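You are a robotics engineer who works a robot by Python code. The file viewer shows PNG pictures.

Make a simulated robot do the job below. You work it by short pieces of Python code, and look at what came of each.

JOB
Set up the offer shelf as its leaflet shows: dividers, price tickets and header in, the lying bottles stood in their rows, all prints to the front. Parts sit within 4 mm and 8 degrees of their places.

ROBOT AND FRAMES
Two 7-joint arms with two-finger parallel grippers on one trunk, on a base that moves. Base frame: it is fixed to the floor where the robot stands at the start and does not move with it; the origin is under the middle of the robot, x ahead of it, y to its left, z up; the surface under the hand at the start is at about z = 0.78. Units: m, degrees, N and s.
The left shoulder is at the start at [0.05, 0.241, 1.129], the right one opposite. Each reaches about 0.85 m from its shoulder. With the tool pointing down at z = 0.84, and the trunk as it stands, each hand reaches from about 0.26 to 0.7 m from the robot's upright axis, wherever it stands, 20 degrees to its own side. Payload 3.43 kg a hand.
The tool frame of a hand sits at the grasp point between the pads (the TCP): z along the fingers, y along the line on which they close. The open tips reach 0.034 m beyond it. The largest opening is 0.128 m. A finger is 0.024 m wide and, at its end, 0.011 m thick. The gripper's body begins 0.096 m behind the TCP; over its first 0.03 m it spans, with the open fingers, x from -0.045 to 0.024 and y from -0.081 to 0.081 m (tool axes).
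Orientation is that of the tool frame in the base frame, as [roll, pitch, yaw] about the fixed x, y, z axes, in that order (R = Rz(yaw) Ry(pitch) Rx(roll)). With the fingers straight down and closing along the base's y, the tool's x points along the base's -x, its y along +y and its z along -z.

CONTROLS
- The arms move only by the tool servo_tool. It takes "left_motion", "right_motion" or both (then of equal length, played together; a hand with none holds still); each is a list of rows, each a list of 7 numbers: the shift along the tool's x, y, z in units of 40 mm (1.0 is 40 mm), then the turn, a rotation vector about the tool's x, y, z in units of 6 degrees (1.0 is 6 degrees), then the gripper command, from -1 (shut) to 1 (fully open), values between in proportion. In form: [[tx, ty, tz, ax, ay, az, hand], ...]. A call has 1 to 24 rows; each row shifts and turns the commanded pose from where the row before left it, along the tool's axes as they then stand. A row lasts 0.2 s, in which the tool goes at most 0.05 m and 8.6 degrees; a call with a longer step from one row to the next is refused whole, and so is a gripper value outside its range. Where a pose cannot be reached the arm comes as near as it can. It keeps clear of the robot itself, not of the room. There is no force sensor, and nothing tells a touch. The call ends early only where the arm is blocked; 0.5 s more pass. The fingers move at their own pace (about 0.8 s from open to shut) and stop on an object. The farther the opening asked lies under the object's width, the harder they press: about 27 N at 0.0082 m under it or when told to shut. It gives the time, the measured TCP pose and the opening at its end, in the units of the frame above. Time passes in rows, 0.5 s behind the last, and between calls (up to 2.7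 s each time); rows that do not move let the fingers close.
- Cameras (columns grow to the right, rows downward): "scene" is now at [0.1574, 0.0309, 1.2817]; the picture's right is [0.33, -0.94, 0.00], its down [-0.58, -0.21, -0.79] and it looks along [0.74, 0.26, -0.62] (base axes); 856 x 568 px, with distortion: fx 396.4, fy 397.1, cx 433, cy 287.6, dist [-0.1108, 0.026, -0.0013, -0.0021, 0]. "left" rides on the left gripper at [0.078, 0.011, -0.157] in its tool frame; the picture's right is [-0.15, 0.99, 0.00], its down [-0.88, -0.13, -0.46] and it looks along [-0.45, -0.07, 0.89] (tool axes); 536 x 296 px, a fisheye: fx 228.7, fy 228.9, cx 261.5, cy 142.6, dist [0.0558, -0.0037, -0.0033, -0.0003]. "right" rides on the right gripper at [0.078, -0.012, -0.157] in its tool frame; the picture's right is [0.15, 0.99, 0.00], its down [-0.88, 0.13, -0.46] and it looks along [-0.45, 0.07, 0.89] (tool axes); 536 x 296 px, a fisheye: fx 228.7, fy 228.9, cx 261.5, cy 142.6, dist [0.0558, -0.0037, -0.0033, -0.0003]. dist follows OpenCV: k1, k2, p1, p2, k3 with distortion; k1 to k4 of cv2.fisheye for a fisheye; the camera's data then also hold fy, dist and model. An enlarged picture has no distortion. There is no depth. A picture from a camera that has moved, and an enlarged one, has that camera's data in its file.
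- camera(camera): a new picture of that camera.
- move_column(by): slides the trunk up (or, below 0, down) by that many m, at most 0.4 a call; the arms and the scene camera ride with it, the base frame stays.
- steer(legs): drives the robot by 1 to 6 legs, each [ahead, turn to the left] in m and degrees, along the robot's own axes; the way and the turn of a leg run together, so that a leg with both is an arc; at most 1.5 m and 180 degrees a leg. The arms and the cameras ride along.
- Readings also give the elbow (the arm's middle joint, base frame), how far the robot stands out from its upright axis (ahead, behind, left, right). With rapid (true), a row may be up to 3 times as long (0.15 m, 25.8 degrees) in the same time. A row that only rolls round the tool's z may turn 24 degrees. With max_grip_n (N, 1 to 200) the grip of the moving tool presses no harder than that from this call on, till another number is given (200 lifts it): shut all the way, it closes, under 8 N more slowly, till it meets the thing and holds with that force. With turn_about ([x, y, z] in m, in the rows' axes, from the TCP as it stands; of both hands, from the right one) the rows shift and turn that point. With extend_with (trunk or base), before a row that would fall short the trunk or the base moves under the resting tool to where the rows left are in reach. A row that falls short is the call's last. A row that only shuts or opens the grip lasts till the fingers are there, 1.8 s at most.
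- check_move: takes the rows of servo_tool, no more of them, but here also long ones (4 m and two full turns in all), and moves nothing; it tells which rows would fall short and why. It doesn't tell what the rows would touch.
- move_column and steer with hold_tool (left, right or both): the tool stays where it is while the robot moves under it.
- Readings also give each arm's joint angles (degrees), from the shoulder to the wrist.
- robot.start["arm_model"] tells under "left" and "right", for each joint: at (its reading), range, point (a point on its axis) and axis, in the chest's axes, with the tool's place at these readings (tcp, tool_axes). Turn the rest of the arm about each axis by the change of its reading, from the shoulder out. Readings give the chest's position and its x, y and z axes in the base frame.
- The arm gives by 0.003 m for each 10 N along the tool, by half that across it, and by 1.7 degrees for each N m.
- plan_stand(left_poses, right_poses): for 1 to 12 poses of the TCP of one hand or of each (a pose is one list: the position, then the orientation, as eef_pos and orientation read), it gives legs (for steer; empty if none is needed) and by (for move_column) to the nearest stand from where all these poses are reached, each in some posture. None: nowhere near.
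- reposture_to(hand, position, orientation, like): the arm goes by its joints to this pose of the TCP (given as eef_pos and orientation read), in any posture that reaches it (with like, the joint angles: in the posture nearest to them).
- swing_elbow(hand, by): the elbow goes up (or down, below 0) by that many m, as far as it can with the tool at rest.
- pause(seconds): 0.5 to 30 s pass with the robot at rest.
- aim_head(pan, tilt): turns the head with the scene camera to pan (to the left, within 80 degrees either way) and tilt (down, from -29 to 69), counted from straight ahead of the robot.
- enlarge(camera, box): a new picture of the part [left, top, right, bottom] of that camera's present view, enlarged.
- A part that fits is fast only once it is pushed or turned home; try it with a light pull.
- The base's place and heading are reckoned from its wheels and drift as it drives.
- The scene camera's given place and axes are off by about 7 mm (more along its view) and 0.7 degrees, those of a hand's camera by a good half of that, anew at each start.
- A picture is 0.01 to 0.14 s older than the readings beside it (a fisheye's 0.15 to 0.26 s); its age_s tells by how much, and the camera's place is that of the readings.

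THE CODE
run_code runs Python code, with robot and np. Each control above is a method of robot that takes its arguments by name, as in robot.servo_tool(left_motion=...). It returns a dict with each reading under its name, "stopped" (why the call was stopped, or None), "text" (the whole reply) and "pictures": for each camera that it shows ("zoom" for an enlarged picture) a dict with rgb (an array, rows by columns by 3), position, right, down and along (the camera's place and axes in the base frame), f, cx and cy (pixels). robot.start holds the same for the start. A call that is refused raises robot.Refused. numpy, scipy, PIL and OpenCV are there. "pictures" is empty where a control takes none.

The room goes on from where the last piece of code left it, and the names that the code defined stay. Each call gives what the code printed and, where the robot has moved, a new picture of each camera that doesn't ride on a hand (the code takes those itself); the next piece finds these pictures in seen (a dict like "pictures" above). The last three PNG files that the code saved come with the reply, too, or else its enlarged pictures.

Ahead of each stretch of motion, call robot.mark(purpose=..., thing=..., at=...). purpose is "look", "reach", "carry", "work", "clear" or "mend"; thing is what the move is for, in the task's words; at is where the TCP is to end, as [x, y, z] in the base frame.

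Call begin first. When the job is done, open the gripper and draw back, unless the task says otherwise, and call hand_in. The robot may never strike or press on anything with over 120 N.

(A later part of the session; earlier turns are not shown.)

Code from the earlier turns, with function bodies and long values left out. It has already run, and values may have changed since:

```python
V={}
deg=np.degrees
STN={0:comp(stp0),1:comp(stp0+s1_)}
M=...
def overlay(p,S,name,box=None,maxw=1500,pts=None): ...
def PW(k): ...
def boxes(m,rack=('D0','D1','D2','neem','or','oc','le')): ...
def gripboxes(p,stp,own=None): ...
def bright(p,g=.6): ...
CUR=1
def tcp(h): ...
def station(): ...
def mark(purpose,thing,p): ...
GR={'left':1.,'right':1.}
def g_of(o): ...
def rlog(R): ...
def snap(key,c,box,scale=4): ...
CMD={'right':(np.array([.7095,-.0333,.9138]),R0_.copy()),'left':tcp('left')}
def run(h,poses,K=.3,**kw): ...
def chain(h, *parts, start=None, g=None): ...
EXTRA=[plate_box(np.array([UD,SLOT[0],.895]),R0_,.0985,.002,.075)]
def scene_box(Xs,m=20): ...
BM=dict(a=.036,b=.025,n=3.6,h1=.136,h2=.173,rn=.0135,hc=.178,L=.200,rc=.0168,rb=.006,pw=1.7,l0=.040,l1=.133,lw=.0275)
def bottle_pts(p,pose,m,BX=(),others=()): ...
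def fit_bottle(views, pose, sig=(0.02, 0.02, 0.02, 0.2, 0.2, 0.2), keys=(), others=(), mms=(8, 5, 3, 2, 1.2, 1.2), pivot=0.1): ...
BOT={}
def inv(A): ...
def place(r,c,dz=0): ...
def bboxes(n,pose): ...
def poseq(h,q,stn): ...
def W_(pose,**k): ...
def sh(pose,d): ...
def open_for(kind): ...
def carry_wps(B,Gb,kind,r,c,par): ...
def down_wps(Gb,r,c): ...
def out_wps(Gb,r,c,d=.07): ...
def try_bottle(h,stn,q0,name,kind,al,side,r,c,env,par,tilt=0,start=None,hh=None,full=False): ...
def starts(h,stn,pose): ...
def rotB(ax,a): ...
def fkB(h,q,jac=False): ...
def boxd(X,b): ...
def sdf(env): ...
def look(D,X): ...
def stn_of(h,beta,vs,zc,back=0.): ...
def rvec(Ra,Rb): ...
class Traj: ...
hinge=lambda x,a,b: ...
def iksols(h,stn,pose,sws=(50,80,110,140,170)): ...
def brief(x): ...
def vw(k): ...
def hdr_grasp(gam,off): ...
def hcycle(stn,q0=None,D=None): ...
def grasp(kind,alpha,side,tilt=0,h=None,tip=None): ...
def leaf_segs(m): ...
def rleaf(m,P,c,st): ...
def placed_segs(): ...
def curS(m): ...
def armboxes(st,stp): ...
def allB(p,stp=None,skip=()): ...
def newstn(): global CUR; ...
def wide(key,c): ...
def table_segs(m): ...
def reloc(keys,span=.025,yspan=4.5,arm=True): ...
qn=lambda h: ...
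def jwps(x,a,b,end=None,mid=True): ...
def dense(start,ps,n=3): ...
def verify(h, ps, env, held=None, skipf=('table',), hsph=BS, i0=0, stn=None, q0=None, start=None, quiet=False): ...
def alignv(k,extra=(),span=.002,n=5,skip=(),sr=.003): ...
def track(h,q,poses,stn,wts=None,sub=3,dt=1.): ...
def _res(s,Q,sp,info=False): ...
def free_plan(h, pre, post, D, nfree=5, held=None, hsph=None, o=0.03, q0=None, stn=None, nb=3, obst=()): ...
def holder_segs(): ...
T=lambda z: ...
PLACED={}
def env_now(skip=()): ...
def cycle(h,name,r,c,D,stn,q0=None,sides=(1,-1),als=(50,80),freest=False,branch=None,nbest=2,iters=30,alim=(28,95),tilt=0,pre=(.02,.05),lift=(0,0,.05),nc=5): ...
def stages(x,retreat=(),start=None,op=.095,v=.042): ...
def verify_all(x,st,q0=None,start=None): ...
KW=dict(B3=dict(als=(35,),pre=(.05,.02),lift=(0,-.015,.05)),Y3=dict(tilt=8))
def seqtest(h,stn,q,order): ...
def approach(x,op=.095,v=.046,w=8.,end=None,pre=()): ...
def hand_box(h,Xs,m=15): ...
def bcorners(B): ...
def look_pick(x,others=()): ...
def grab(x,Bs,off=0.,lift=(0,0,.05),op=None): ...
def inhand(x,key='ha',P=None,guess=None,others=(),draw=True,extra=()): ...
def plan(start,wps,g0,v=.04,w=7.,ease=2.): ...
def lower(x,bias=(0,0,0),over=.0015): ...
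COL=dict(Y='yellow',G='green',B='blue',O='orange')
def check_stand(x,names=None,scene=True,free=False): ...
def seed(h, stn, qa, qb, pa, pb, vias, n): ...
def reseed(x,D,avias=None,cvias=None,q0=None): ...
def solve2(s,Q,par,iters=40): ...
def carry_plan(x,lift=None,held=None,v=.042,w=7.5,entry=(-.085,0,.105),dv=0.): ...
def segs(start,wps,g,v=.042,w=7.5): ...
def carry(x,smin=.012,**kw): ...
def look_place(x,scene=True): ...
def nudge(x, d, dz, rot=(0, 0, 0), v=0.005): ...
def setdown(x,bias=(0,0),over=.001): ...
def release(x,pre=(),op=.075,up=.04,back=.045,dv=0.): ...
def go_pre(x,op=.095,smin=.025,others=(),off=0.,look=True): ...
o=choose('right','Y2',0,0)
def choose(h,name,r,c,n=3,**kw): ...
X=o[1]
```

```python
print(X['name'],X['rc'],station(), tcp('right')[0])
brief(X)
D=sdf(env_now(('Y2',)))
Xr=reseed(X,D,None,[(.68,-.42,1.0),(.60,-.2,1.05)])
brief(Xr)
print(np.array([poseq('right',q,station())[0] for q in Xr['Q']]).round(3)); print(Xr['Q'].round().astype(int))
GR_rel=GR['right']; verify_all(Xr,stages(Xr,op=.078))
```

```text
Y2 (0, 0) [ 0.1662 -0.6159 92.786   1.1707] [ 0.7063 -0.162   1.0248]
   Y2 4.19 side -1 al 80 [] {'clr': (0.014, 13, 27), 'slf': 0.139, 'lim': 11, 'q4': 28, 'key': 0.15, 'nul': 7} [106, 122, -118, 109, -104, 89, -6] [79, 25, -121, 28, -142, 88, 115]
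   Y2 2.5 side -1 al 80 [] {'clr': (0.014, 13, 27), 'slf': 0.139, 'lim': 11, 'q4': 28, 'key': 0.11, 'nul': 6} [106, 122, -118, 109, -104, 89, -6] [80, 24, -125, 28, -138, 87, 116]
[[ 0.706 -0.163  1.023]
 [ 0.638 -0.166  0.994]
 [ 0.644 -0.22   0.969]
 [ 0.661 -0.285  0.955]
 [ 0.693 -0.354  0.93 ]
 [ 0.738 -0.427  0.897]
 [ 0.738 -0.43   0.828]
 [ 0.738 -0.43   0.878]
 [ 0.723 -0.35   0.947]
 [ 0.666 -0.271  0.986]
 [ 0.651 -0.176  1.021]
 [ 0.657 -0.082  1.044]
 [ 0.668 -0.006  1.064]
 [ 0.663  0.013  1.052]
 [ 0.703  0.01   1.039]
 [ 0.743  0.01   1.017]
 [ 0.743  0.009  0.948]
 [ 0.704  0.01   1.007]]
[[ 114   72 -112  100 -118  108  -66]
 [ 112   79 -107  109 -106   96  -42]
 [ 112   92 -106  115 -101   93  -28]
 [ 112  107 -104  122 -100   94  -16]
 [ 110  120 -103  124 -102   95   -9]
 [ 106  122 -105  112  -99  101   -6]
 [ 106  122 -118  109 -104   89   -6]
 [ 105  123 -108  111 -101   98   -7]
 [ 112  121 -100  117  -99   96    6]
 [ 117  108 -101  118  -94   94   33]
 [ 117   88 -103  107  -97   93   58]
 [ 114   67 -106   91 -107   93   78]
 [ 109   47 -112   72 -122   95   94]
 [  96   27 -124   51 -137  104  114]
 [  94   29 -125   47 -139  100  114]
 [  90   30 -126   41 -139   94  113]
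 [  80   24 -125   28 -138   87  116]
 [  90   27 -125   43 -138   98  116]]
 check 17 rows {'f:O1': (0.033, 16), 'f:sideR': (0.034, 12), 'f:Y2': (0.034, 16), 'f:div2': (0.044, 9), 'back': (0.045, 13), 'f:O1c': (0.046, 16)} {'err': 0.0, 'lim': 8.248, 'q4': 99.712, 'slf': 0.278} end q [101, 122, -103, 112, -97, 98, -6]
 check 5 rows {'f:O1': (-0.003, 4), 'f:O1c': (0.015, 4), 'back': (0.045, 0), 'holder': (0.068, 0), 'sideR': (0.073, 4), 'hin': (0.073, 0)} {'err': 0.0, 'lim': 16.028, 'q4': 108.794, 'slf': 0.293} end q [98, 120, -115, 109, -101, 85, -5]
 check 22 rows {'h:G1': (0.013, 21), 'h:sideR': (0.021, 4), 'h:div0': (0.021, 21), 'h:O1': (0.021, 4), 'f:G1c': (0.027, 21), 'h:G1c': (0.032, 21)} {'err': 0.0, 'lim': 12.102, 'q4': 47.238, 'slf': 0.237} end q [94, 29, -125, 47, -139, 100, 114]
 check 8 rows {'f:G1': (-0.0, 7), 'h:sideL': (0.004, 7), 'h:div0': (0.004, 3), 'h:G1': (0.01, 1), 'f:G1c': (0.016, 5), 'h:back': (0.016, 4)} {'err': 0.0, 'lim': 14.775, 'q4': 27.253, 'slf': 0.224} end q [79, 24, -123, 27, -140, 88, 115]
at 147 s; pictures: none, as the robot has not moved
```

```python
X=Xr; print(BOT['Y2'][1].round(2), BOT['Y2'][0], BOT['O1'][0])
assert BOT['Y2'][1][0,1]>0.9
Bs=go_pre(X,op=.078,others=('O1',),off=.0027)
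print(Bs[0],Bs[1].round(3))
```

```text
[[ 0.    1.    0.01]
 [-0.   -0.01  1.  ]
 [ 1.   -0.    0.  ]] [ 0.7368 -0.5584  0.8045] [ 0.6502 -0.5674  0.8043]
 check 16 rows {'f:O1': (0.033, 15), 'f:sideR': (0.034, 11), 'f:Y2': (0.034, 15), 'f:B3': (0.036, 2), 'f:G1': (0.039, 2), 'back': (0.043, 15)} {'err': 0.0, 'lim': 8.261, 'q4': 99.724, 'slf': 0.278} end q [101, 122, -103, 111, -98, 99, -6]
right t 150.9 p [ 0.7429 -0.4306  0.8995] z [ 0.001 -0.169 -0.986] x [ 0.012  0.986 -0.168] open 0.0784 q [102, 122, -103, 111, -98, 99, -7] sw 86 chest z 1.1718 stopped None
   rows 16 err mm [ 2.1 -3.6  1.6] deg [-0.01 -0.24 -0.13]
 bottle bottom [ 0.7377 -0.5578  0.8038] cap [ 0.7405 -0.3688  0.8063] axis [0.015 1.    0.013] label [-0.007 -0.013  1.   ] [(215, 0.43)]
  seen minus known mm [1.6 0.5 1. ] yaw [ 0.73 -0.42 -0.31]
[ 0.7377 -0.5578  0.8038] [[-0.007  1.     0.015]
 [-0.013 -0.015  1.   ]
 [ 1.     0.006  0.013]]
at 151 s; pictures: scene, z1.png
```

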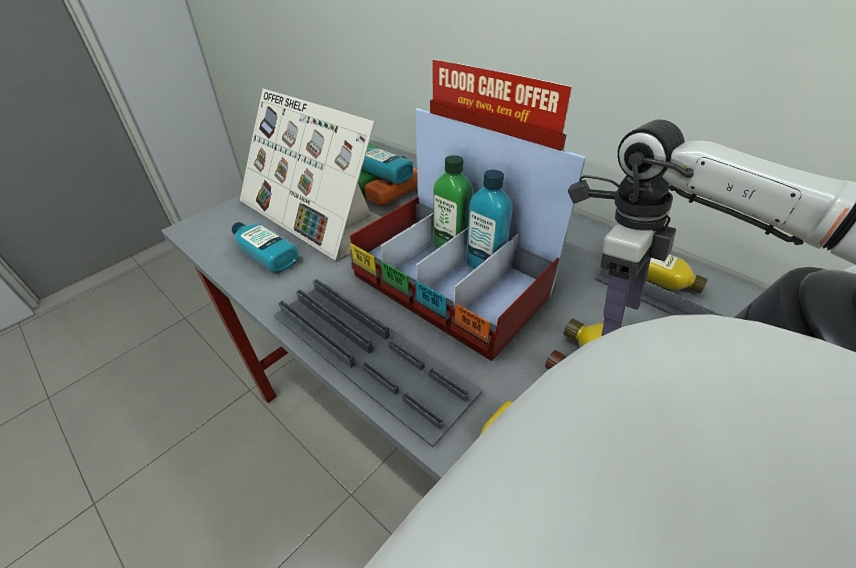

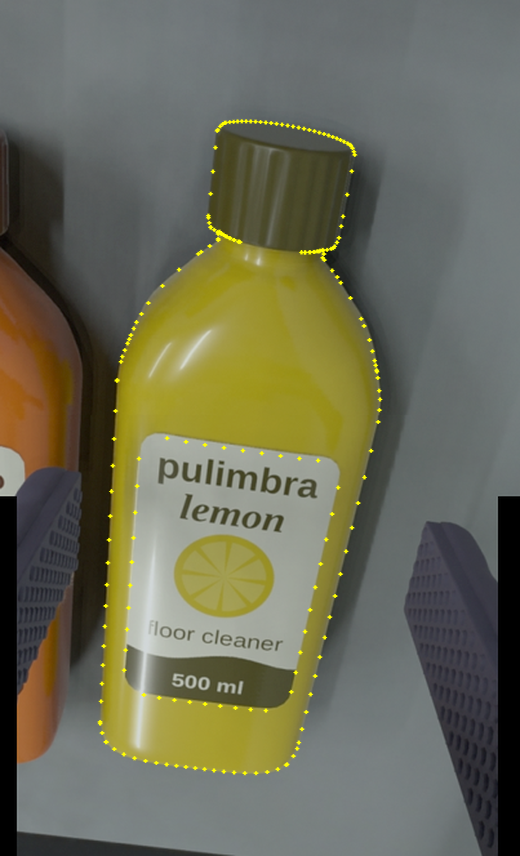

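```python
BOT['Y2']=Bs
snap('hb','right',[60,0,420,260],3); p=PW('hb'); gb=gripboxes(V['hb'],STN[CUR])+boxes(M,())+EXTRA
By=fit_bottle([(p,gb)],BOT['Y2'],(.0015,.005,.005,.02,.02,.005),others=[BOT['O1']],mms=(4,2,1.2))
Bo=fit_bottle([(p,gb)],BOT['O1'],(.0005,.005,.005,.02,.01,.005),others=[By],mms=(6,4,2,1.2))
for nm,B in (('Y2',By),('O1',Bo),('O1old',BOT['O1'])): print(nm,[(B[0]+B[1][:,2]*h_).round(4) for h_ in (.10,.124,.14)])
overlay(bright(p,.7),{},'z1.png',None,800,pts=np.vstack([bottle_pts(p,By,BM,gb,[Bo])[1],bottle_pts(p,Bo,BM,gb,[By])[1]]))
print(tcp('right'),BM)
```

```text
bottle bottom [ 0.7378 -0.5578  0.804 ] cap [ 0.7404 -0.3688  0.8063] axis [0.014 1.    0.012] label [-0.01  -0.012  1.   ] [(215, 0.37)]
 bottle bottom [ 0.6504 -0.5665  0.8031] cap [ 0.6572 -0.3776  0.8061] axis [0.036 0.999 0.016] label [-0.003 -0.015  1.   ] [(159, 0.27)]
Y2 [array([ 0.7392, -0.4578,  0.8052]), array([ 0.7395, -0.4338,  0.8055]), array([ 0.7397, -0.4178,  0.8057])]
O1 [array([ 0.654 , -0.4666,  0.8047]), array([ 0.6549, -0.4426,  0.805 ]), array([ 0.6554, -0.4266,  0.8053])]
O1old [array([ 0.6527, -0.4675,  0.8046]), array([ 0.6532, -0.4435,  0.8047]), array([ 0.6536, -0.4275,  0.8047])]
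(array([ 0.7429, -0.4306,  0.8995]), array([[ 0.012 ,  0.9999,  0.0014],
       [ 0.9856, -0.0116, -0.1685],
       [-0.1685,  0.0034, -0.9857]])) {'a': np.float64(0.0359829371173972), 'b': np.float64(0.025706543351405865), 'n': np.float64(4.01851141688443), 'h1': np.float64(0.136005060751996), 'h2': np.float64(0.17232376741240774), 'rn': np.float64(0.013631608475909548), 'hc': np.float64(0.17641708918742116), 'L': np.float64(0.19864013463709365), 'rc': np.float64(0.016568295565131407), 'rb': np.float64(0.00970894578077671), 'pw': np.float64(1.758884587756769), 'l0': np.float64(0.03697211964264894), 'l1': np.float64(0.12881897150982816), 'lw': np.float64(0.027087460642973207)}
at 151 s; pictures: z1.png
```

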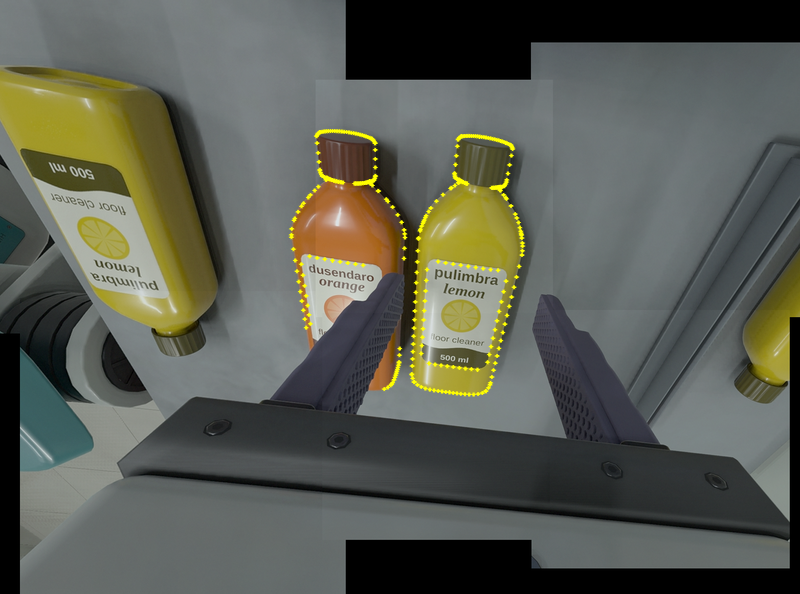

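```python
BOT['Y2']=By; BOT['O1']=Bo
run('right',grab(X,By,.0024))
snap('ha','right',[110,0,420,225],3); B=inhand(X,'ha',others=[BOT['O1']])
```

```text
right t 153.3 p [ 0.7416 -0.427   0.8284] z [ 0.01  -0.162 -0.987] x [ 0.014  0.987 -0.162] open 0.0704 q [100, 120, -115, 109, -102, 85, -5] sw 96 chest z 1.1693 stopped None
   rows 6 err mm [-0.1  3.1 -0.8] deg [-0.28 -0.12  0.1 ]
 bottle bottom [ 0.7391 -0.5581  0.803 ] cap [ 0.743  -0.3691  0.8067] axis [0.021 1.    0.019] label [-0.011 -0.019  1.   ] [(161, 0.28)]
  in hand: grip point shift mm [ 0.7 -0.1 -3.2] turn deg [-0.51  0.7   0.1 ]
at 153 s; pictures: scene, z1.png
```

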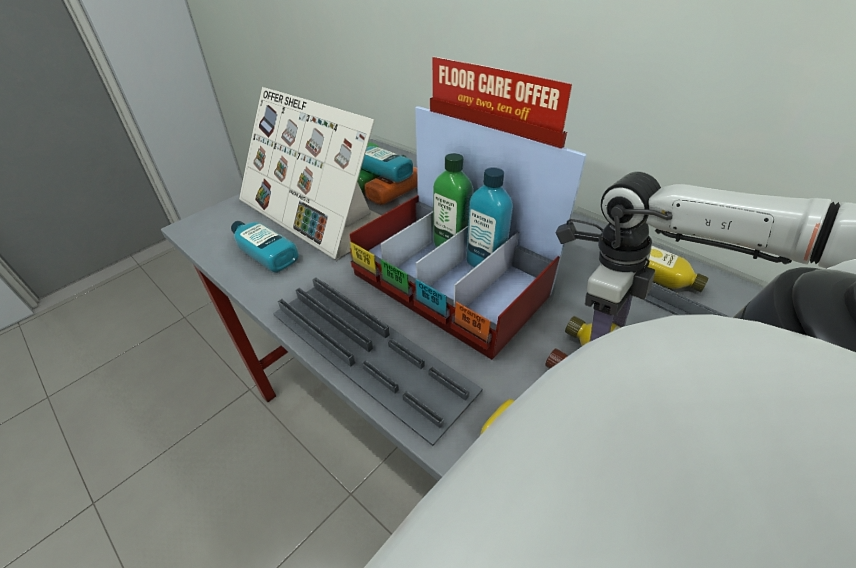

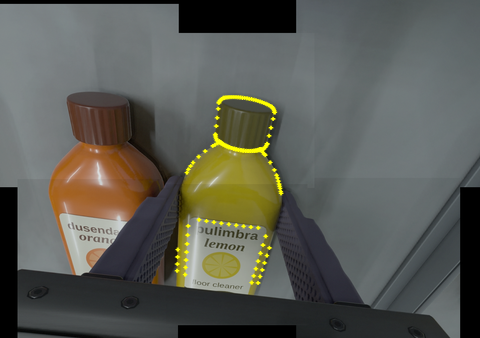

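```python
carry(X,dv=.003,smin=.012)
look_place(X,True)
```

```text
plan 1.56 {'clr': (0.019, 1, 26), 'slf': 0.169, 'lim': 10, 'q4': 27, 'key': 0.09, 'nul': 3}
 check 24 rows {'h:G1': (0.016, 23), 'h:O1': (0.016, 3), 'h:sideR': (0.022, 3), 'h:div0': (0.022, 23), 'f:G1c': (0.03, 23), 'h:sideL': (0.034, 23)} {'err': 0.0, 'lim': 12.611, 'q4': 45.83, 'slf': 0.235} end q [95, 28, -125, 46, -138, 100, 112]
right t 158.7 p [0.7012 0.016  1.0442] z [ 0.982 -0.006 -0.187] x [0.187 0.01  0.982] open 0.0703 q [93, 28, -122, 44, -141, 100, 111] sw 119 chest z 1.1712 stopped None
   rows 24 err mm [-2.9  3.5  1.1] deg [-0.15  0.37 -0.15]
   ha shift mm [ 0.7 -0.1 -1.3] deg [-0.01  0.06  0.01] n 48 med 0.05
 bottle bottom [0.7301 0.0139 0.9117] cap [0.721  0.0167 1.1005] axis [-0.048  0.015  0.999] label [-0.999  0.005 -0.048] [(149, 0.6)]
  in hand: grip point shift mm [ 1.3 -0.1 -2.8] turn deg [ 0.19  3.91 -0.09]
  bottom minus place mm [-36.9   4.4  92.2] turn [-0.86 -2.77 -0.29]
   sa shift mm [ 0.6 -0.3 -0.6] deg [-0.04 -0.09  0.03] n 94 med 0.11
at 159 s; pictures: scene, z1.png
```

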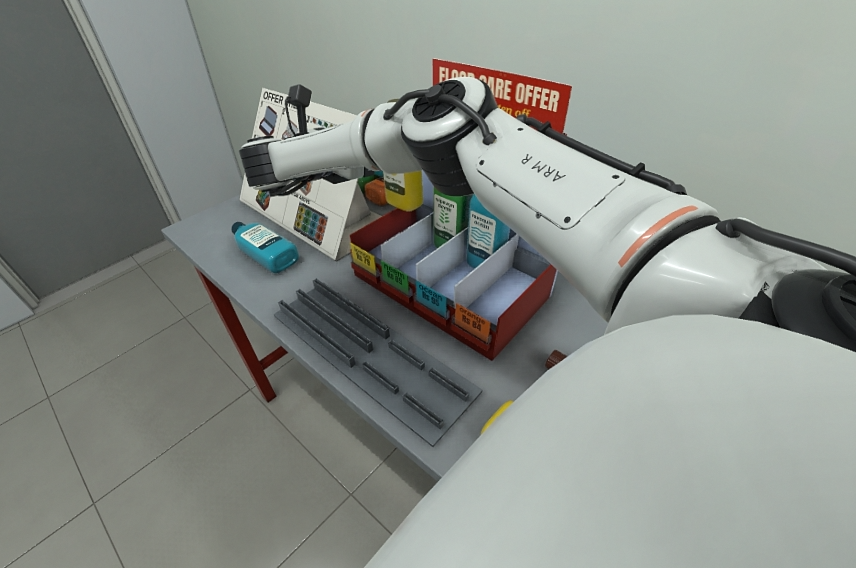

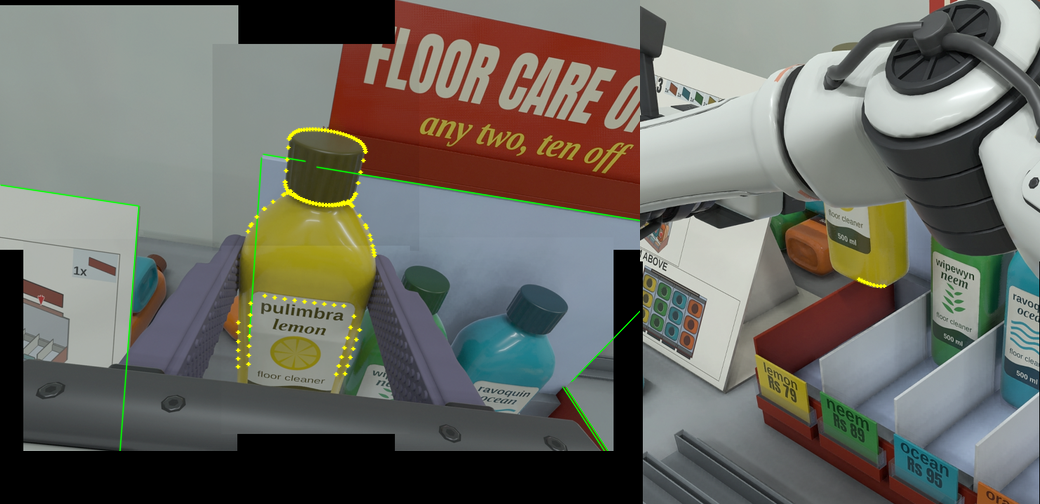

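```python
lower(X,(-.0005,.0008,0),over=-.006)
look_place(X,True)
```

```text
right t 160.9 p [0.7443 0.01   0.9562] z [ 0.974  0.009 -0.228] x [0.228 0.002 0.974] open 0.0703 q [82, 28, -120, 34, -140, 89, 114] sw 121 chest z 1.1712 stopped None
   rows 8 err mm [-0.4 -0.2 -1.7] deg [-0.16 -0.42  0.42]
   ha shift mm [ 1.6 -0.1 -0.2] deg [-0.02  0.11 -0.1 ] n 34 med 0.1
 bottle bottom [0.7679 0.0099 0.8236] cap [0.7679 0.0103 1.0126] axis [0.    0.002 1.   ] label [-1.    -0.008  0.   ] [(156, 0.59)]
  in hand: grip point shift mm [ 1.2 -0.1 -2.9] turn deg [0.14 3.58 0.04]
  bottom minus place mm [0.9 0.4 4.1] turn [-0.13  0.01  0.44]
   sa shift mm [ 0.7 -0.8  0.4] deg [-0.02  0.01 -0.02] n 70 med 0.06
at 161 s; pictures: scene, z1.png
```

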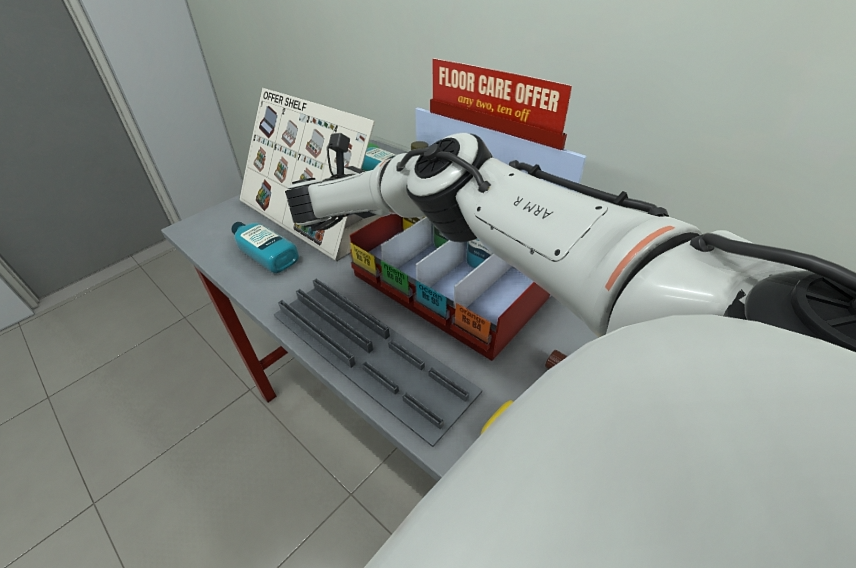

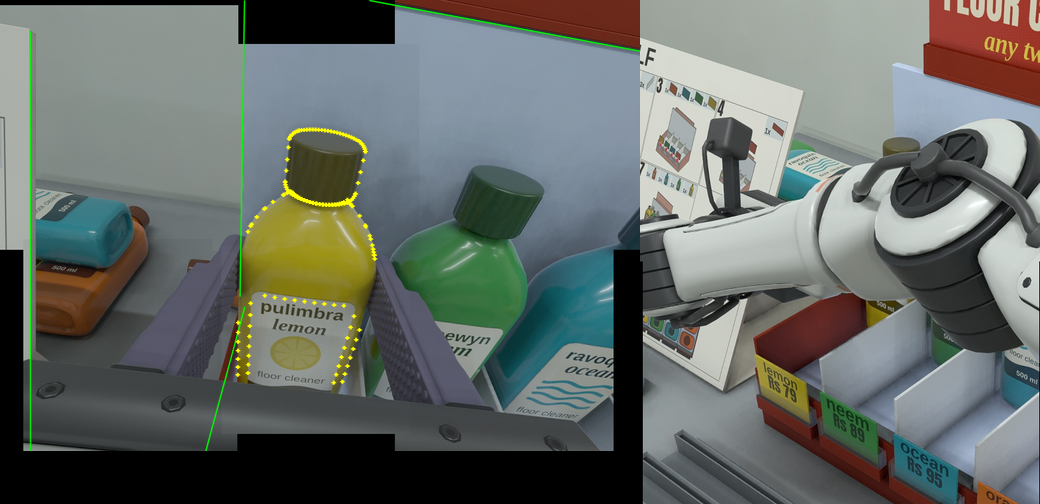

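```python
release(X,setdown(X,bias=(-.0005,.0005)),dv=.0008)
vs=check_stand(X,['Y2','G1','B3'],scene=False)
```

```text
set down by mm [-1.4  0.1 -4.1]
right t 161.9 p [0.7439 0.0099 0.9531] z [ 0.974  0.007 -0.225] x [0.225 0.002 0.974] open 0.0703 q [82, 28, -120, 34, -141, 89, 115] sw 121 chest z 1.1712 stopped None
   rows 3 err mm [ 0.6 -0.4  0.3] deg [-0.19 -0.62  0.32]
right t 164.7 p [0.6973 0.0081 1.017 ] z [ 0.974  0.005 -0.225] x [0.225 0.002 0.974] open 0.0752 q [91, 30, -120, 48, -141, 100, 114] sw 117 chest z 1.1722 stopped None
   rows 7 err mm [-1.  -3.  -0.8] deg [-0.21 -0.62  0.23]
   ha shift mm [ 2.3 -0.5  0.1] deg [-0.06  0.08 -0.08] n 82 med 0.13
 bottle bottom [0.7641 0.0096 0.8188] cap [0.7638 0.0096 1.0078] axis [-0.001  0.     1.   ] label [-1.    -0.007 -0.001] [(169, 0.53)]
   Y2 off mm [-2.9  0.1 -0.7] yaw 0.4
 bottle bottom [ 0.7665 -0.0768  0.8203] cap [ 0.7664 -0.0769  1.0093] axis [-0.    -0.001  1.   ] label [-0.987  0.161 -0.   ] [(90, 0.39)]
   G1 off mm [-0.5 -1.3  0.8] yaw -9.3
 bottle bottom [ 0.7651 -0.1593  0.8195] cap [ 0.7648 -0.1591  1.0085] axis [-0.002  0.001  1.   ] label [-0.995  0.104 -0.002] [(130, 0.44)]
   B3 off mm [-1.9  1.2 -0. ] yaw -6.0
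at 165 s; pictures: scene, z1.png
```

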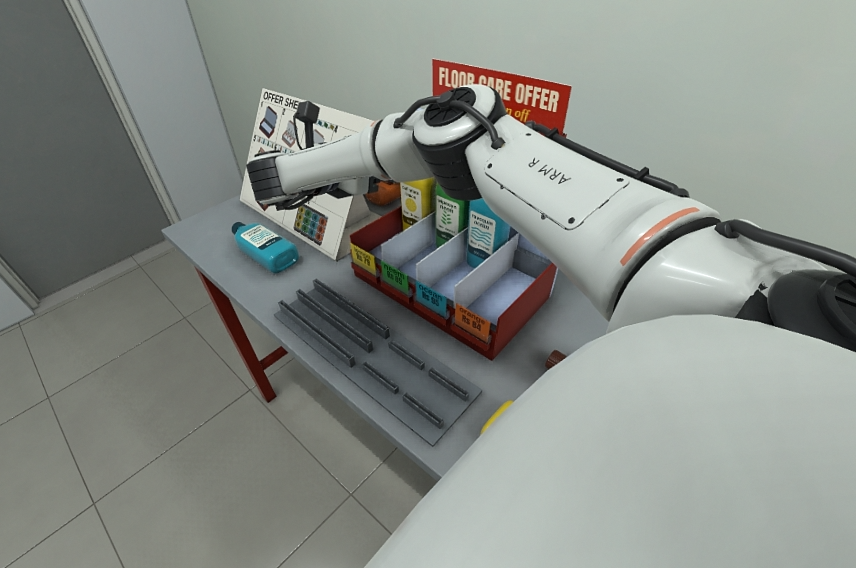

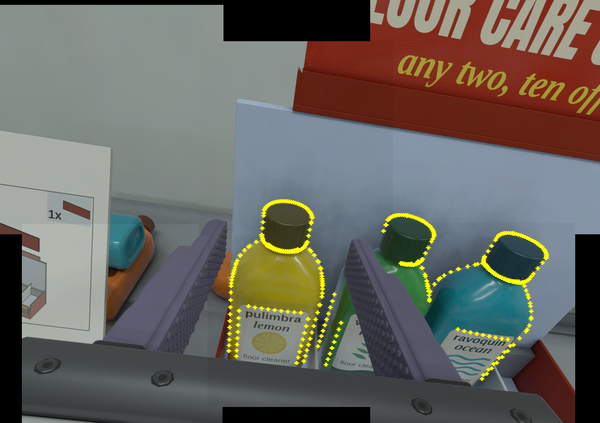

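```python
vs=check_stand(X,['Y2','G1','B3'],scene=True)
p=vs[1][0]
overlay(bright(p,.8),{},'z2.png',None,1000,pts=np.vstack([bottle_pts(p,BOT[n],BM,vs[1][1],[BOT[m] for m in PLACED if m!=n])[1] for n in PLACED]))
```

```text
ha shift mm [ 2.3 -0.6  0.1] deg [-0.06  0.08 -0.08] n 82 med 0.13
   sa shift mm [ 0.4 -0.5 -0.2] deg [-0.04 -0.06 -0.  ] n 75 med 0.1
 bottle bottom [0.7644 0.0095 0.8187] cap [0.7639 0.0096 1.0077] axis [-0.003  0.     1.   ] label [-1.    -0.007 -0.003] [(169, 0.5), (1, 0.17)]
   Y2 off mm [-2.6  0.  -0.8] yaw 0.4
 bottle bottom [ 0.7661 -0.0764  0.8206] cap [ 0.7659 -0.0767  1.0096] axis [-0.001 -0.001  1.   ] label [-0.987  0.163 -0.001] [(90, 0.37)]
   G1 off mm [-0.9 -0.9  1.1] yaw -9.4
 bottle bottom [ 0.7644 -0.1586  0.8198] cap [ 0.764  -0.1585  1.0088] axis [-0.002  0.001  1.   ] label [-0.976  0.217 -0.002] [(123, 0.48)]
   B3 off mm [-2.6  1.9  0.3] yaw -12.5
at 165 s; pictures: z1.png, z2.png
```

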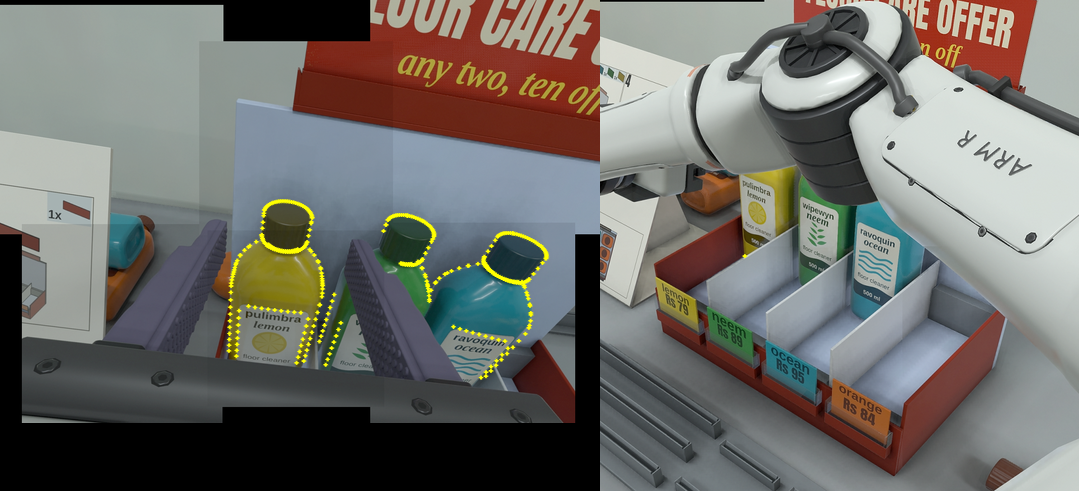

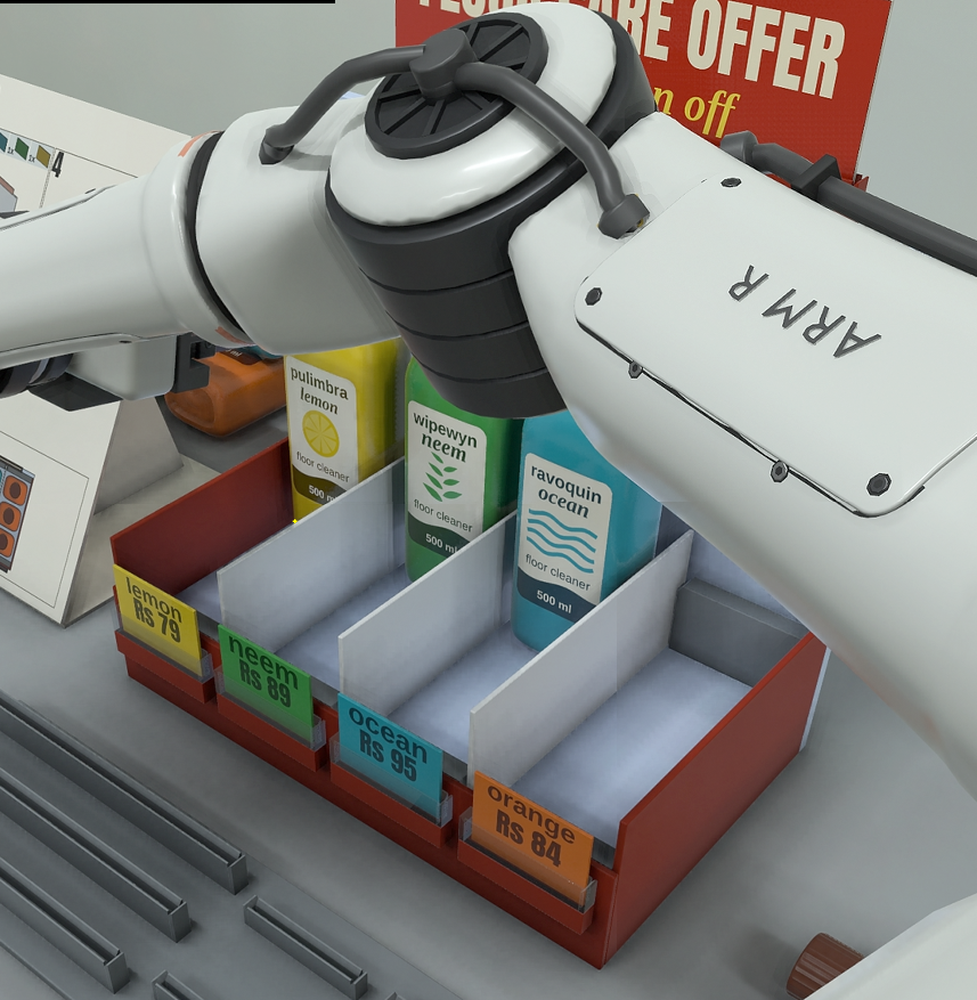

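```python
for n in ('G1','B3'): BOT[n]=place(*PLACED[n])
o=choose('right','O1',0,3,n=4)
for x in o[:2]:
    print(np.array([poseq('right',q,station())[0] for q in x['Q']]).round(3).tolist()); print(x['Q'].round().astype(int).tolist())
```

```text
O1 3.43 side -1 al 59 [] {'clr': (0.014, 13, 26), 'slf': 0.112, 'lim': 14, 'q4': 47, 'key': 0.18, 'nul': 13} [61, 99, -92, 111, -88, 88, 16] [-38, 124, 1, 118, -123, 89, 148]
   O1 3.91 side -1 al 59 [] {'clr': (0.014, 13, 26), 'slf': 0.109, 'lim': 13, 'q4': 87, 'key': 0.15, 'nul': 6} [31, 100, -67, 111, -85, 83, 16] [-38, 123, 1, 118, -123, 89, 148]
   O1 5.75 side 1 al 55 [] {'clr': (0.014, 13, 26), 'slf': 0.116, 'lim': 9, 'q4': 54, 'key': 0.23, 'nul': 11} [54, 95, -86, 108, -87, 91, -163] [-32, 121, -1, 117, -121, 87, -37]
   O1 6.2 side 1 al 56 [] {'clr': (0.014, 13, 26), 'slf': 0.09, 'lim': 9, 'q4': 81, 'key': 0.24, 'nul': 6} [40, 96, -74, 109, -86, 89, -163] [-34, 122, 0, 118, -122, 87, -36]
[[0.699, 0.009, 1.017], [0.614, 0.03, 1.002], [0.596, -0.037, 0.977], [0.601, -0.158, 0.979], [0.62, -0.285, 0.956], [0.655, -0.42, 0.893], [0.655, -0.431, 0.826], [0.655, -0.431, 0.876], [0.643, -0.422, 0.91], [0.643, -0.401, 0.979], [0.647, -0.367, 1.049], [0.651, -0.337, 1.092], [0.663, -0.288, 1.083], [0.668, -0.249, 1.061], [0.707, -0.246, 1.048], [0.746, -0.245, 1.026], [0.746, -0.246, 0.956], [0.707, -0.245, 1.016]]
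[[91, 30, -120, 48, -141, 100, 114], [96, 32, -101, 47, -119, 96, 101], [91, 54, -83, 60, -91, 94, 81], [81, 78, -76, 79, -67, 93, 57], [77, 97, -78, 100, -67, 95, 35], [67, 103, -85, 114, -84, 100, 17], [61, 99, -92, 111, -88, 88, 16], [63, 103, -86, 115, -85, 96, 16], [70, 117, -88, 112, -66, 86, 10], [72, 127, -79, 115, -57, 85, 27], [67, 128, -59, 120, -60, 85, 58], [52, 125, -35, 127, -73, 89, 91], [21, 118, -12, 130, -93, 95, 117], [-21, 131, 9, 128, -105, 98, 143], [-23, 129, 3, 124, -111, 96, 141], [-22, 125, -3, 120, -117, 92, 139], [-38, 124, 1, 118, -123, 89, 148], [-29, 128, 5, 123, -114, 96, 145]]
[[0.699, 0.009, 1.017], [0.541, -0.04, 0.974], [0.536, -0.163, 0.934], [0.543, -0.284, 0.928], [0.595, -0.361, 0.911], [0.655, -0.42, 0.893], [0.655, -0.43, 0.826], [0.655, -0.431, 0.876], [0.66, -0.411, 0.934], [0.661, -0.383, 0.994], [0.66, -0.346, 1.035], [0.662, -0.307, 1.052], [0.668, -0.27, 1.057], [0.667, -0.248, 1.06], [0.707, -0.246, 1.048], [0.746, -0.245, 1.026], [0.746, -0.246, 0.956], [0.707, -0.245, 1.016]]
[[91, 30, -120, 48, -141, 100, 114], [96, 52, -95, 87, -110, 93, 118], [66, 102, -90, 115, -43, 24, 36], [53, 119, -77, 131, -65, 35, 51], [45, 116, -65, 126, -72, 66, 40], [36, 105, -60, 114, -80, 93, 16], [31, 100, -67, 111, -85, 83, 16], [34, 105, -62, 115, -81, 89, 15], [40, 118, -61, 119, -72, 83, 26], [42, 123, -49, 123, -72, 85, 47], [35, 122, -33, 126, -78, 89, 72], [20, 118, -16, 128, -88, 93, 95], [-1, 121, -1, 129, -100, 94, 118], [-22, 131, 9, 127, -105, 98, 143], [-22, 129, 3, 124, -111, 96, 141], [-22, 125, -3, 120, -117, 92, 139], [-38, 123, 1, 118, -123, 89, 148], [-29, 127, 5, 123, -114, 96, 145]]
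at 165 s; pictures: none, as the robot has not moved
```

```python
GR_rel=GR['right']
for x in o[:2]:
    verify_all(x,stages(x,op=.095)); print()
save=dict(BOT); BOT['O1']=place(0,3)
oo=cycle('right','Y3',1,0,sdf(env_now(('Y3',))),station(),o[0]['Q'][-1],tilt=8,nbest=3)
for x in oo[:4]: brief(x)
BOT.update(save)
```

```text
check 23 rows {'f:sideR': (0.031, 17), 'f:div2': (0.033, 14), 'f:O1': (0.033, 22), 'f:div1': (0.037, 12), 'B3c': (0.039, 18), 'back': (0.047, 18)} {'err': 0.0, 'lim': 12.261, 'q4': 47.34, 'slf': 0.241} end q [76, 103, -93, 114, -86, 103, 17]
 check 5 rows {'sideR': (0.019, 4), 'div2': (0.05, 4), 'tick': (0.05, 4), 'f:Y1': (0.054, 4), 'front': (0.059, 4), 'back': (0.068, 0)} {'err': 0.0, 'lim': 13.446, 'q4': 111.249, 'slf': 0.261} end q [66, 99, -97, 111, -89, 89, 16]
 check 23 rows {'h:B3': (0.015, 22), 'h:div2': (0.021, 22), 'f:B3c': (0.028, 22), 'h:B3c': (0.033, 22), 'h:Y1': (0.034, 5), 'h:sideR': (0.035, 22)} {'err': 0.0, 'lim': 10.383, 'q4': 111.429, 'slf': 0.213} end q [-23, 129, 4, 124, -111, 97, 141]
 check 8 rows {'f:B3': (-0.002, 6), 'h:sideR': (0.004, 7), 'h:div2': (0.004, 3), 'h:B3': (0.012, 1), 'f:B3c': (0.015, 3), 'h:back': (0.016, 4)} {'err': 0.0, 'lim': 16.105, 'q4': 117.515, 'slf': 0.236} end q [-38, 123, 2, 118, -124, 90, 147]

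 check 32 rows {'f:O1': (0.03, 30), 'f:sideR': (0.032, 21), 'f:tick': (0.032, 20), 'f:front': (0.033, 21), 'f:div2': (0.039, 17), 'f:O1c': (0.039, 28)} {'err': 0.0, 'lim': 14.213, 'q4': 47.825, 'slf': 0.242} end q [64, 102, -83, 114, -84, 100, 17]
 check 5 rows {'sideR': (0.019, 4), 'div2': (0.049, 4), 'tick': (0.049, 4), 'f:Y1': (0.054, 4), 'front': (0.058, 4), 'back': (0.068, 0)} {'err': 0.0, 'lim': 16.261, 'q4': 111.023, 'slf': 0.262} end q [53, 99, -86, 111, -88, 87, 16]
 check 23 rows {'h:B3': (0.015, 22), 'h:div2': (0.021, 22), 'f:B3c': (0.028, 22), 'h:B3c': (0.033, 22), 'h:sideR': (0.035, 16), 'f:B3': (0.053, 22)} {'err': 0.0, 'lim': 6.525, 'q4': 111.202, 'slf': 0.212} end q [-23, 129, 4, 124, -111, 97, 141]
 check 8 rows {'f:B3': (-0.002, 6), 'h:sideR': (0.004, 7), 'h:div2': (0.004, 3), 'h:B3': (0.012, 1), 'f:B3c': (0.015, 3), 'h:back': (0.016, 4)} {'err': 0.0, 'lim': 16.447, 'q4': 117.522, 'slf': 0.236} end q [-38, 122, 2, 118, -123, 90, 147]

   Y3 4.47 side -1 al 57 [] {'clr': (0.02, 12, 20), 'slf': 0.133, 'lim': 16, 'q4': 25, 'key': 0.13, 'nul': 4} [125, 114, -128, 25, -56, 66, 84] [98, 37, -127, 61, -123, 86, 116]
   Y3 5.25 side 1 al 58 [] {'clr': (0.02, 13, 27), 'slf': 0.142, 'lim': 15, 'q4': 24, 'key': 0.17, 'nul': 3} [129, 115, -123, 26, -66, 68, -95] [98, 37, -127, 61, -123, 86, -64]
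   Y3 30.73 side 1 al 44 [] {'clr': (0.019, 13, 27), 'slf': 0.153, 'lim': -2, 'q4': 18, 'key': 1.04, 'nul': 15} [-37, 60, 77, 18, -83, 75, -106] [-68, 143, 35, 63, -99, 72, -70]
   Y3 31.59 side -1 al 44 [] {'clr': (0.019, 13, 27), 'slf': 0.144, 'lim': -2, 'q4': 18, 'key': 1.03, 'nul': 23} [-23, 61, 112, 18, -130, 82, 71] [-68, 143, 35, 63, -99, 72, 110]
at 165 s; pictures: none, as the robot has not moved
```

```python
D=sdf(env_now(('O1',)))
x2=reseed(o[0],D,None,[(.66,-.38,1.0),(.662,-.3,1.055)]); brief(x2)
print(np.array([poseq('right',q,station())[0] for q in x2['Q']]).round(3).tolist())
verify_all(x2,stages(x2))
```

```text
O1 3.52 side -1 al 59 [] {'clr': (0.014, 13, 26), 'slf': 0.11, 'lim': 13, 'q4': 43, 'key': 0.15, 'nul': 13} [52, 99, -84, 112, -88, 86, 16] [-39, 124, 1, 118, -123, 89, 148]
[[0.699, 0.009, 1.017], [0.603, 0.033, 0.996], [0.567, -0.024, 0.971], [0.559, -0.144, 0.982], [0.593, -0.283, 0.961], [0.655, -0.421, 0.893], [0.655, -0.431, 0.826], [0.655, -0.431, 0.876], [0.645, -0.424, 0.968], [0.628, -0.387, 1.06], [0.622, -0.333, 1.088], [0.636, -0.281, 1.074], [0.655, -0.256, 1.061], [0.667, -0.247, 1.06], [0.706, -0.246, 1.048], [0.746, -0.245, 1.026], [0.746, -0.246, 0.956], [0.707, -0.245, 1.015]]
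 check 24 rows {'f:sideR': (0.03, 18), 'f:O1': (0.033, 23), 'f:div2': (0.034, 16), 'f:div1': (0.041, 13), 'f:div0': (0.042, 8), 'f:tick': (0.043, 18)} {'err': 0.0, 'lim': 14.108, 'q4': 44.916, 'slf': 0.24} end q [69, 103, -87, 115, -85, 101, 17]
 check 5 rows {'sideR': (0.02, 4), 'div2': (0.051, 4), 'tick': (0.051, 4), 'f:Y1': (0.054, 4), 'front': (0.06, 4), 'back': (0.069, 0)} {'err': 0.0, 'lim': 15.517, 'q4': 111.523, 'slf': 0.261} end q [58, 99, -90, 112, -88, 87, 16]
 check 24 rows {'h:B3': (0.015, 23), 'h:div2': (0.021, 23), 'f:B3c': (0.028, 23), 'h:B3c': (0.033, 23), 'h:sideR': (0.035, 23), 'f:B3': (0.053, 23)} {'err': 0.0, 'lim': 13.055, 'q4': 111.704, 'slf': 0.209} end q [-23, 129, 4, 124, -111, 97, 141]
 check 8 rows {'f:B3': (-0.002, 6), 'h:sideR': (0.004, 7), 'h:div2': (0.004, 3), 'h:B3': (0.012, 1), 'f:B3c': (0.015, 3), 'h:back': (0.016, 4)} {'err': 0.0, 'lim': 17.028, 'q4': 117.503, 'slf': 0.235} end q [-39, 123, 2, 118, -124, 90, 148]
at 165 s; pictures: none, as the robot has not moved
```

```python
X=o[0]
Bs=go_pre(X,op=.095,smin=.025)
def check_scene(names=None,draw='z2.png',key='sa',extra=(),zmax=9,keep=True,sz=900):
    snap(key,'scene',scene_box([(u,v,z) for u in(.6,.81) for v in(.055,-.29) for z in(.78,1.1)],5),4); ab=[(G,c_,hh*[.8,.8,.9]) for G,c_,hh in armboxes(V[key]['st'],STN[CUR])]
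    Ps=alignv(key,[b for q in BOT.values() for b in bboxes('n',q).values()]+ab); bx=gripboxes(V[key],STN[CUR])+boxes(M,())+EXTRA+ab+list(extra); res={}
    import io,contextlib
    for n in names or list(PLACED):
        oth=[BOT[m] for m in PLACED if m!=n]; P=place(*PLACED[n])
        if len(bottle_pts(Ps,BOT[n],BM,bx,oth)[1])<25: print('  ',n,'hidden'); continue
        f=io.StringIO()
        with contextlib.redirect_stdout(f): B=fit_bottle([(Ps,bx)],BOT[n],(.005,.005,.0003,.0005,.0005,.1),others=oth,mms=(5,3,2,1.2,1.2),pivot=0.)
        print('  ',n,'off mm',((B[0]-P[0])*1e3).round(1),'yaw %.1f'%deg(rlog(B[1]@P[1].T))[2],f.getvalue().split('] [')[-1].strip()); res[n]=B
        if keep: BOT[n]=B
    if draw and res: overlay(bright(Ps,.8),{},draw,None,sz,pts=np.vstack([bottle_pts(Ps,res[n],BM,bx,[BOT[m] for m in PLACED if m!=n])[1] for n in res]))
    return Ps,bx,res
_=check_scene()
```

```text
check 24 rows {'f:sideR': (0.031, 18), 'f:div2': (0.032, 15), 'f:O1': (0.033, 23), 'f:div1': (0.036, 12), 'f:G1': (0.038, 2), 'f:Y2': (0.038, 2)} {'err': 0.0, 'lim': 12.245, 'q4': 47.335, 'slf': 0.241} end q [76, 103, -93, 114, -86, 103, 17]
right t 169.9 p [ 0.6548 -0.4193  0.8927] z [-0.013 -0.5   -0.866] x [ 0.029  0.866 -0.5  ] open 0.0951 q [68, 103, -85, 114, -84, 102, 16] sw 104 chest z 1.1657 stopped None
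   rows 24 err mm [-0.8  1.3 -0.4] deg [ 0.04 -0.05  0.25]
 bottle bottom [ 0.6517 -0.5672  0.8038] cap [ 0.6563 -0.3782  0.805 ] axis [0.024 1.    0.006] label [-0.001 -0.006  1.   ] [(220, 0.41)]
  seen minus known mm [-0.2 -0.6 -0.5] yaw [-0.54  0.08  0.66]
   sa shift mm [ 0.4 -0.6  0.1] deg [-0.02 -0.01 -0.04] n 162 med 0.09
   G1 off mm [ 0.9 -4.4 -0.1] yaw 0.2 (170, 0.51)]
   B3 off mm [-1.2 -0.5  0.1] yaw 0.0 (58, 0.22)]
   Y2 off mm [-3.7 -1.2 -0.6] yaw 0.3 (166, 0.52)]
at 170 s; pictures: scene, z1.png, z2.png
```

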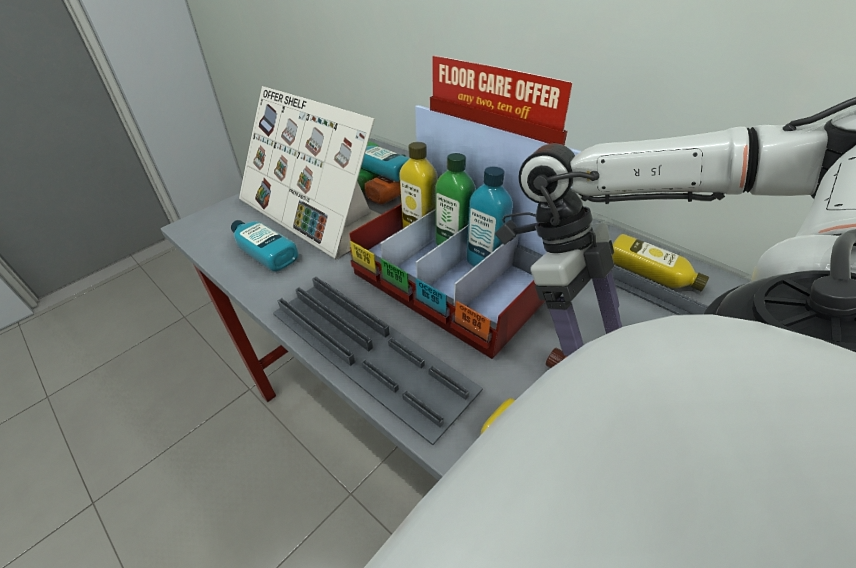

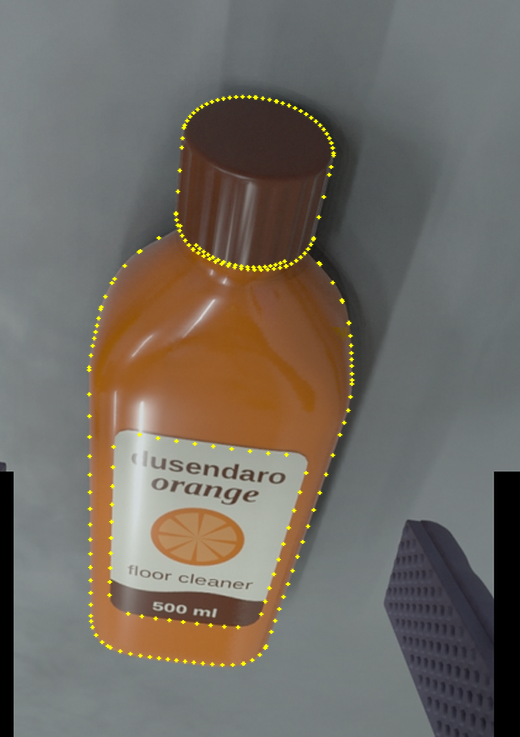

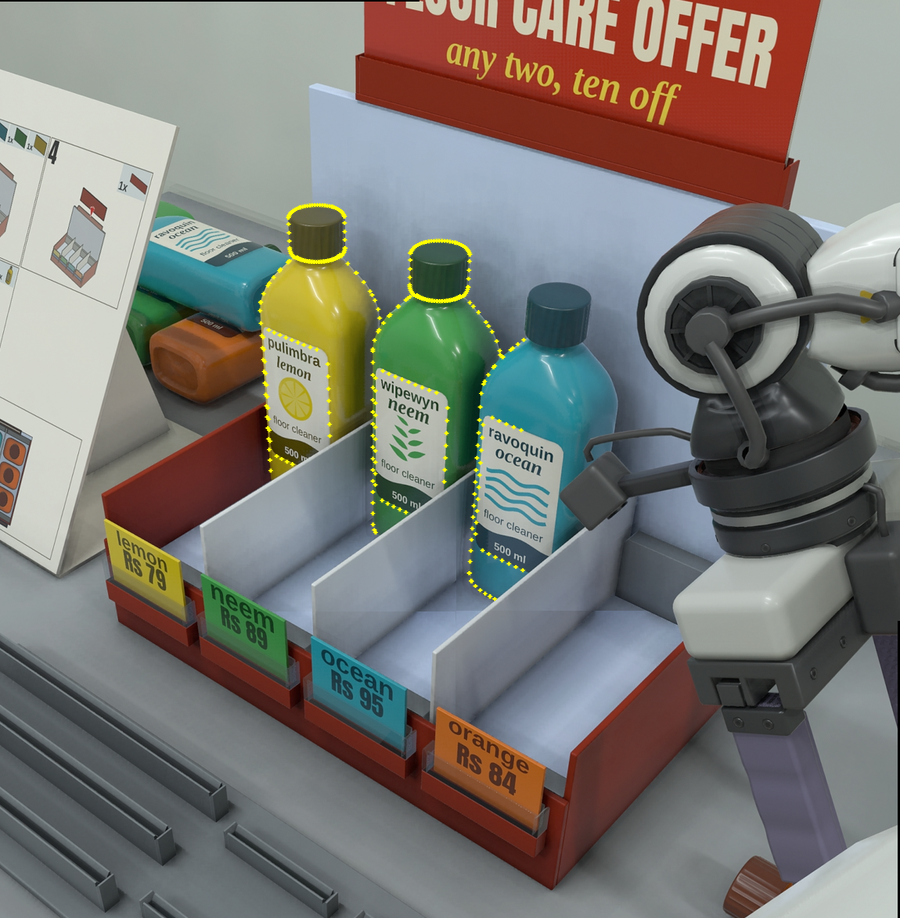

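```python
Ps,bx,res=_
import io,contextlib
def joint_fit(views,names=None,sz=.0015,keep=True,pr=True):
    out={}
    for n in names or list(PLACED):
        oth=[BOT[m] for m in PLACED if m!=n]; P=place(*PLACED[n]); vv=[v for v in views if len(bottle_pts(v[0],BOT[n],BM,v[1],oth)[1])>15]
        if not vv: print('  ',n,'hidden'); continue
        f=io.StringIO()
        with contextlib.redirect_stdout(f): B=fit_bottle(vv,BOT[n],(.005,.005,sz,.0005,.0005,.03),others=oth,mms=(3,2,1.2,1.2),pivot=0.)
        if pr: print('  ',n,'off mm',((B[0]-P[0])*1e3).round(1),'yaw %.1f'%deg(rlog(B[1]@P[1].T))[2],f.getvalue().split('] [')[-1].strip())
        out[n]=B
        if keep: BOT[n]=B
    return out
Ph=vs[0]
joint_fit([Ph,(Ps,bx)],keep=False); print()
joint_fit([Ph,(Ps,bx)],sz=.0001,keep=False)
print(Ps['position'],Ph[0]['position'])
print({k:np.round(v,4) for k,v in M.items()})
```

```text
G1 off mm [ 2.7 -3.1 -0.9] yaw 0.2 (96, 0.4), (171, 0.42)]
   B3 off mm [-0.4  0.1 -0.7] yaw -0.3 (122, 0.69), (58, 0.26)]
   Y2 off mm [-2.4  0.1 -1.1] yaw 0.4 (173, 0.53), (165, 0.56)]

   G1 off mm [ 2.6 -3.1 -0.7] yaw 0.3 (95, 0.41), (170, 0.48)]
   B3 off mm [-0.5  0.1 -0.5] yaw 0.8 (112, 0.61), (60, 0.25)]
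   Y2 off mm [-2.5  0.1 -0.9] yaw 0.4 (171, 0.56), (166, 0.48)]
[ 0.2323 -0.4809  1.3083] [0.5622 0.0162 1.1308]
{'zt': np.float64(0.7796), 'hw': np.float64(0.1724), 'tw': np.float64(0.0038), 'zf': np.float64(0.8474), 'zs': np.float64(0.8793), 'ub': np.float64(0.8092), 'zb': np.float64(1.0695), 'zfl': np.float64(0.8194), 'zfl2': np.float64(0.8182), 'ubb': np.float64(0.7969), 'zbb': np.float64(0.8643), 'ufb': np.float64(0.6231), 'zfb': np.float64(0.8471), 'pitch': np.float64(0.085), 'sw': np.float64(0.0021), 'hh': np.float64(0.1342), 'uh': np.float64(0.8086), 'zh': np.float64(1.0923), 'dl': np.float64(0.0974), 'dt': np.float64(0.0013), 'tl': np.float64(0.0329), 'tt': np.float64(0.0009), 'zd': np.float64(0.86), 'zk': np.float64(0.8312), 'D0u': np.float64(0.4476), 'D0v': np.float64(-0.0229), 'D0y': np.float64(0.0004), 'D1u': np.float64(0.4876), 'D1v': np.float64(-0.0229), 'D1y': np.float64(0.0007), 'D2u': np.float64(0.5277), 'D2v': np.float64(-0.0229), 'D2y': np.float64(-0.0004), 'neemu': np.float64(0.5177), 'neemv': np.float64(-0.178), 'neemy': np.float64(0.0003), 'oru': np.float64(0.5177), 'orv': np.float64(-0.2681), 'ory': np.float64(0.0011), 'ocu': np.float64(0.4576), 'ocv': np.float64(-0.178), 'ocy': np.float64(0.0012), 'leu': np.float64(0.4576), 'lev': np.float64(-0.2681), 'ley': np.float64(0.0011), 'tb': np.float64(0.0077), 'fx': np.float64(0.0117), 'ft': np.float64(0.034), 'fy': np.float64(0.0011), 'lu0': np.float64(0.6098), 'lz0': np.float64(0.7852), 'lu1': np.float64(0.7609), 'lz1': np.float64(1.0448), 'lvR': np.float64(0.1207), 'lvL': np.float64(0.5414), 'ly': np.float64(-0.0014), 'te': np.float64(0.403), 'tL': np.float64(0.5813)}
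at 170 s; pictures: none, as the robot has not moved
```

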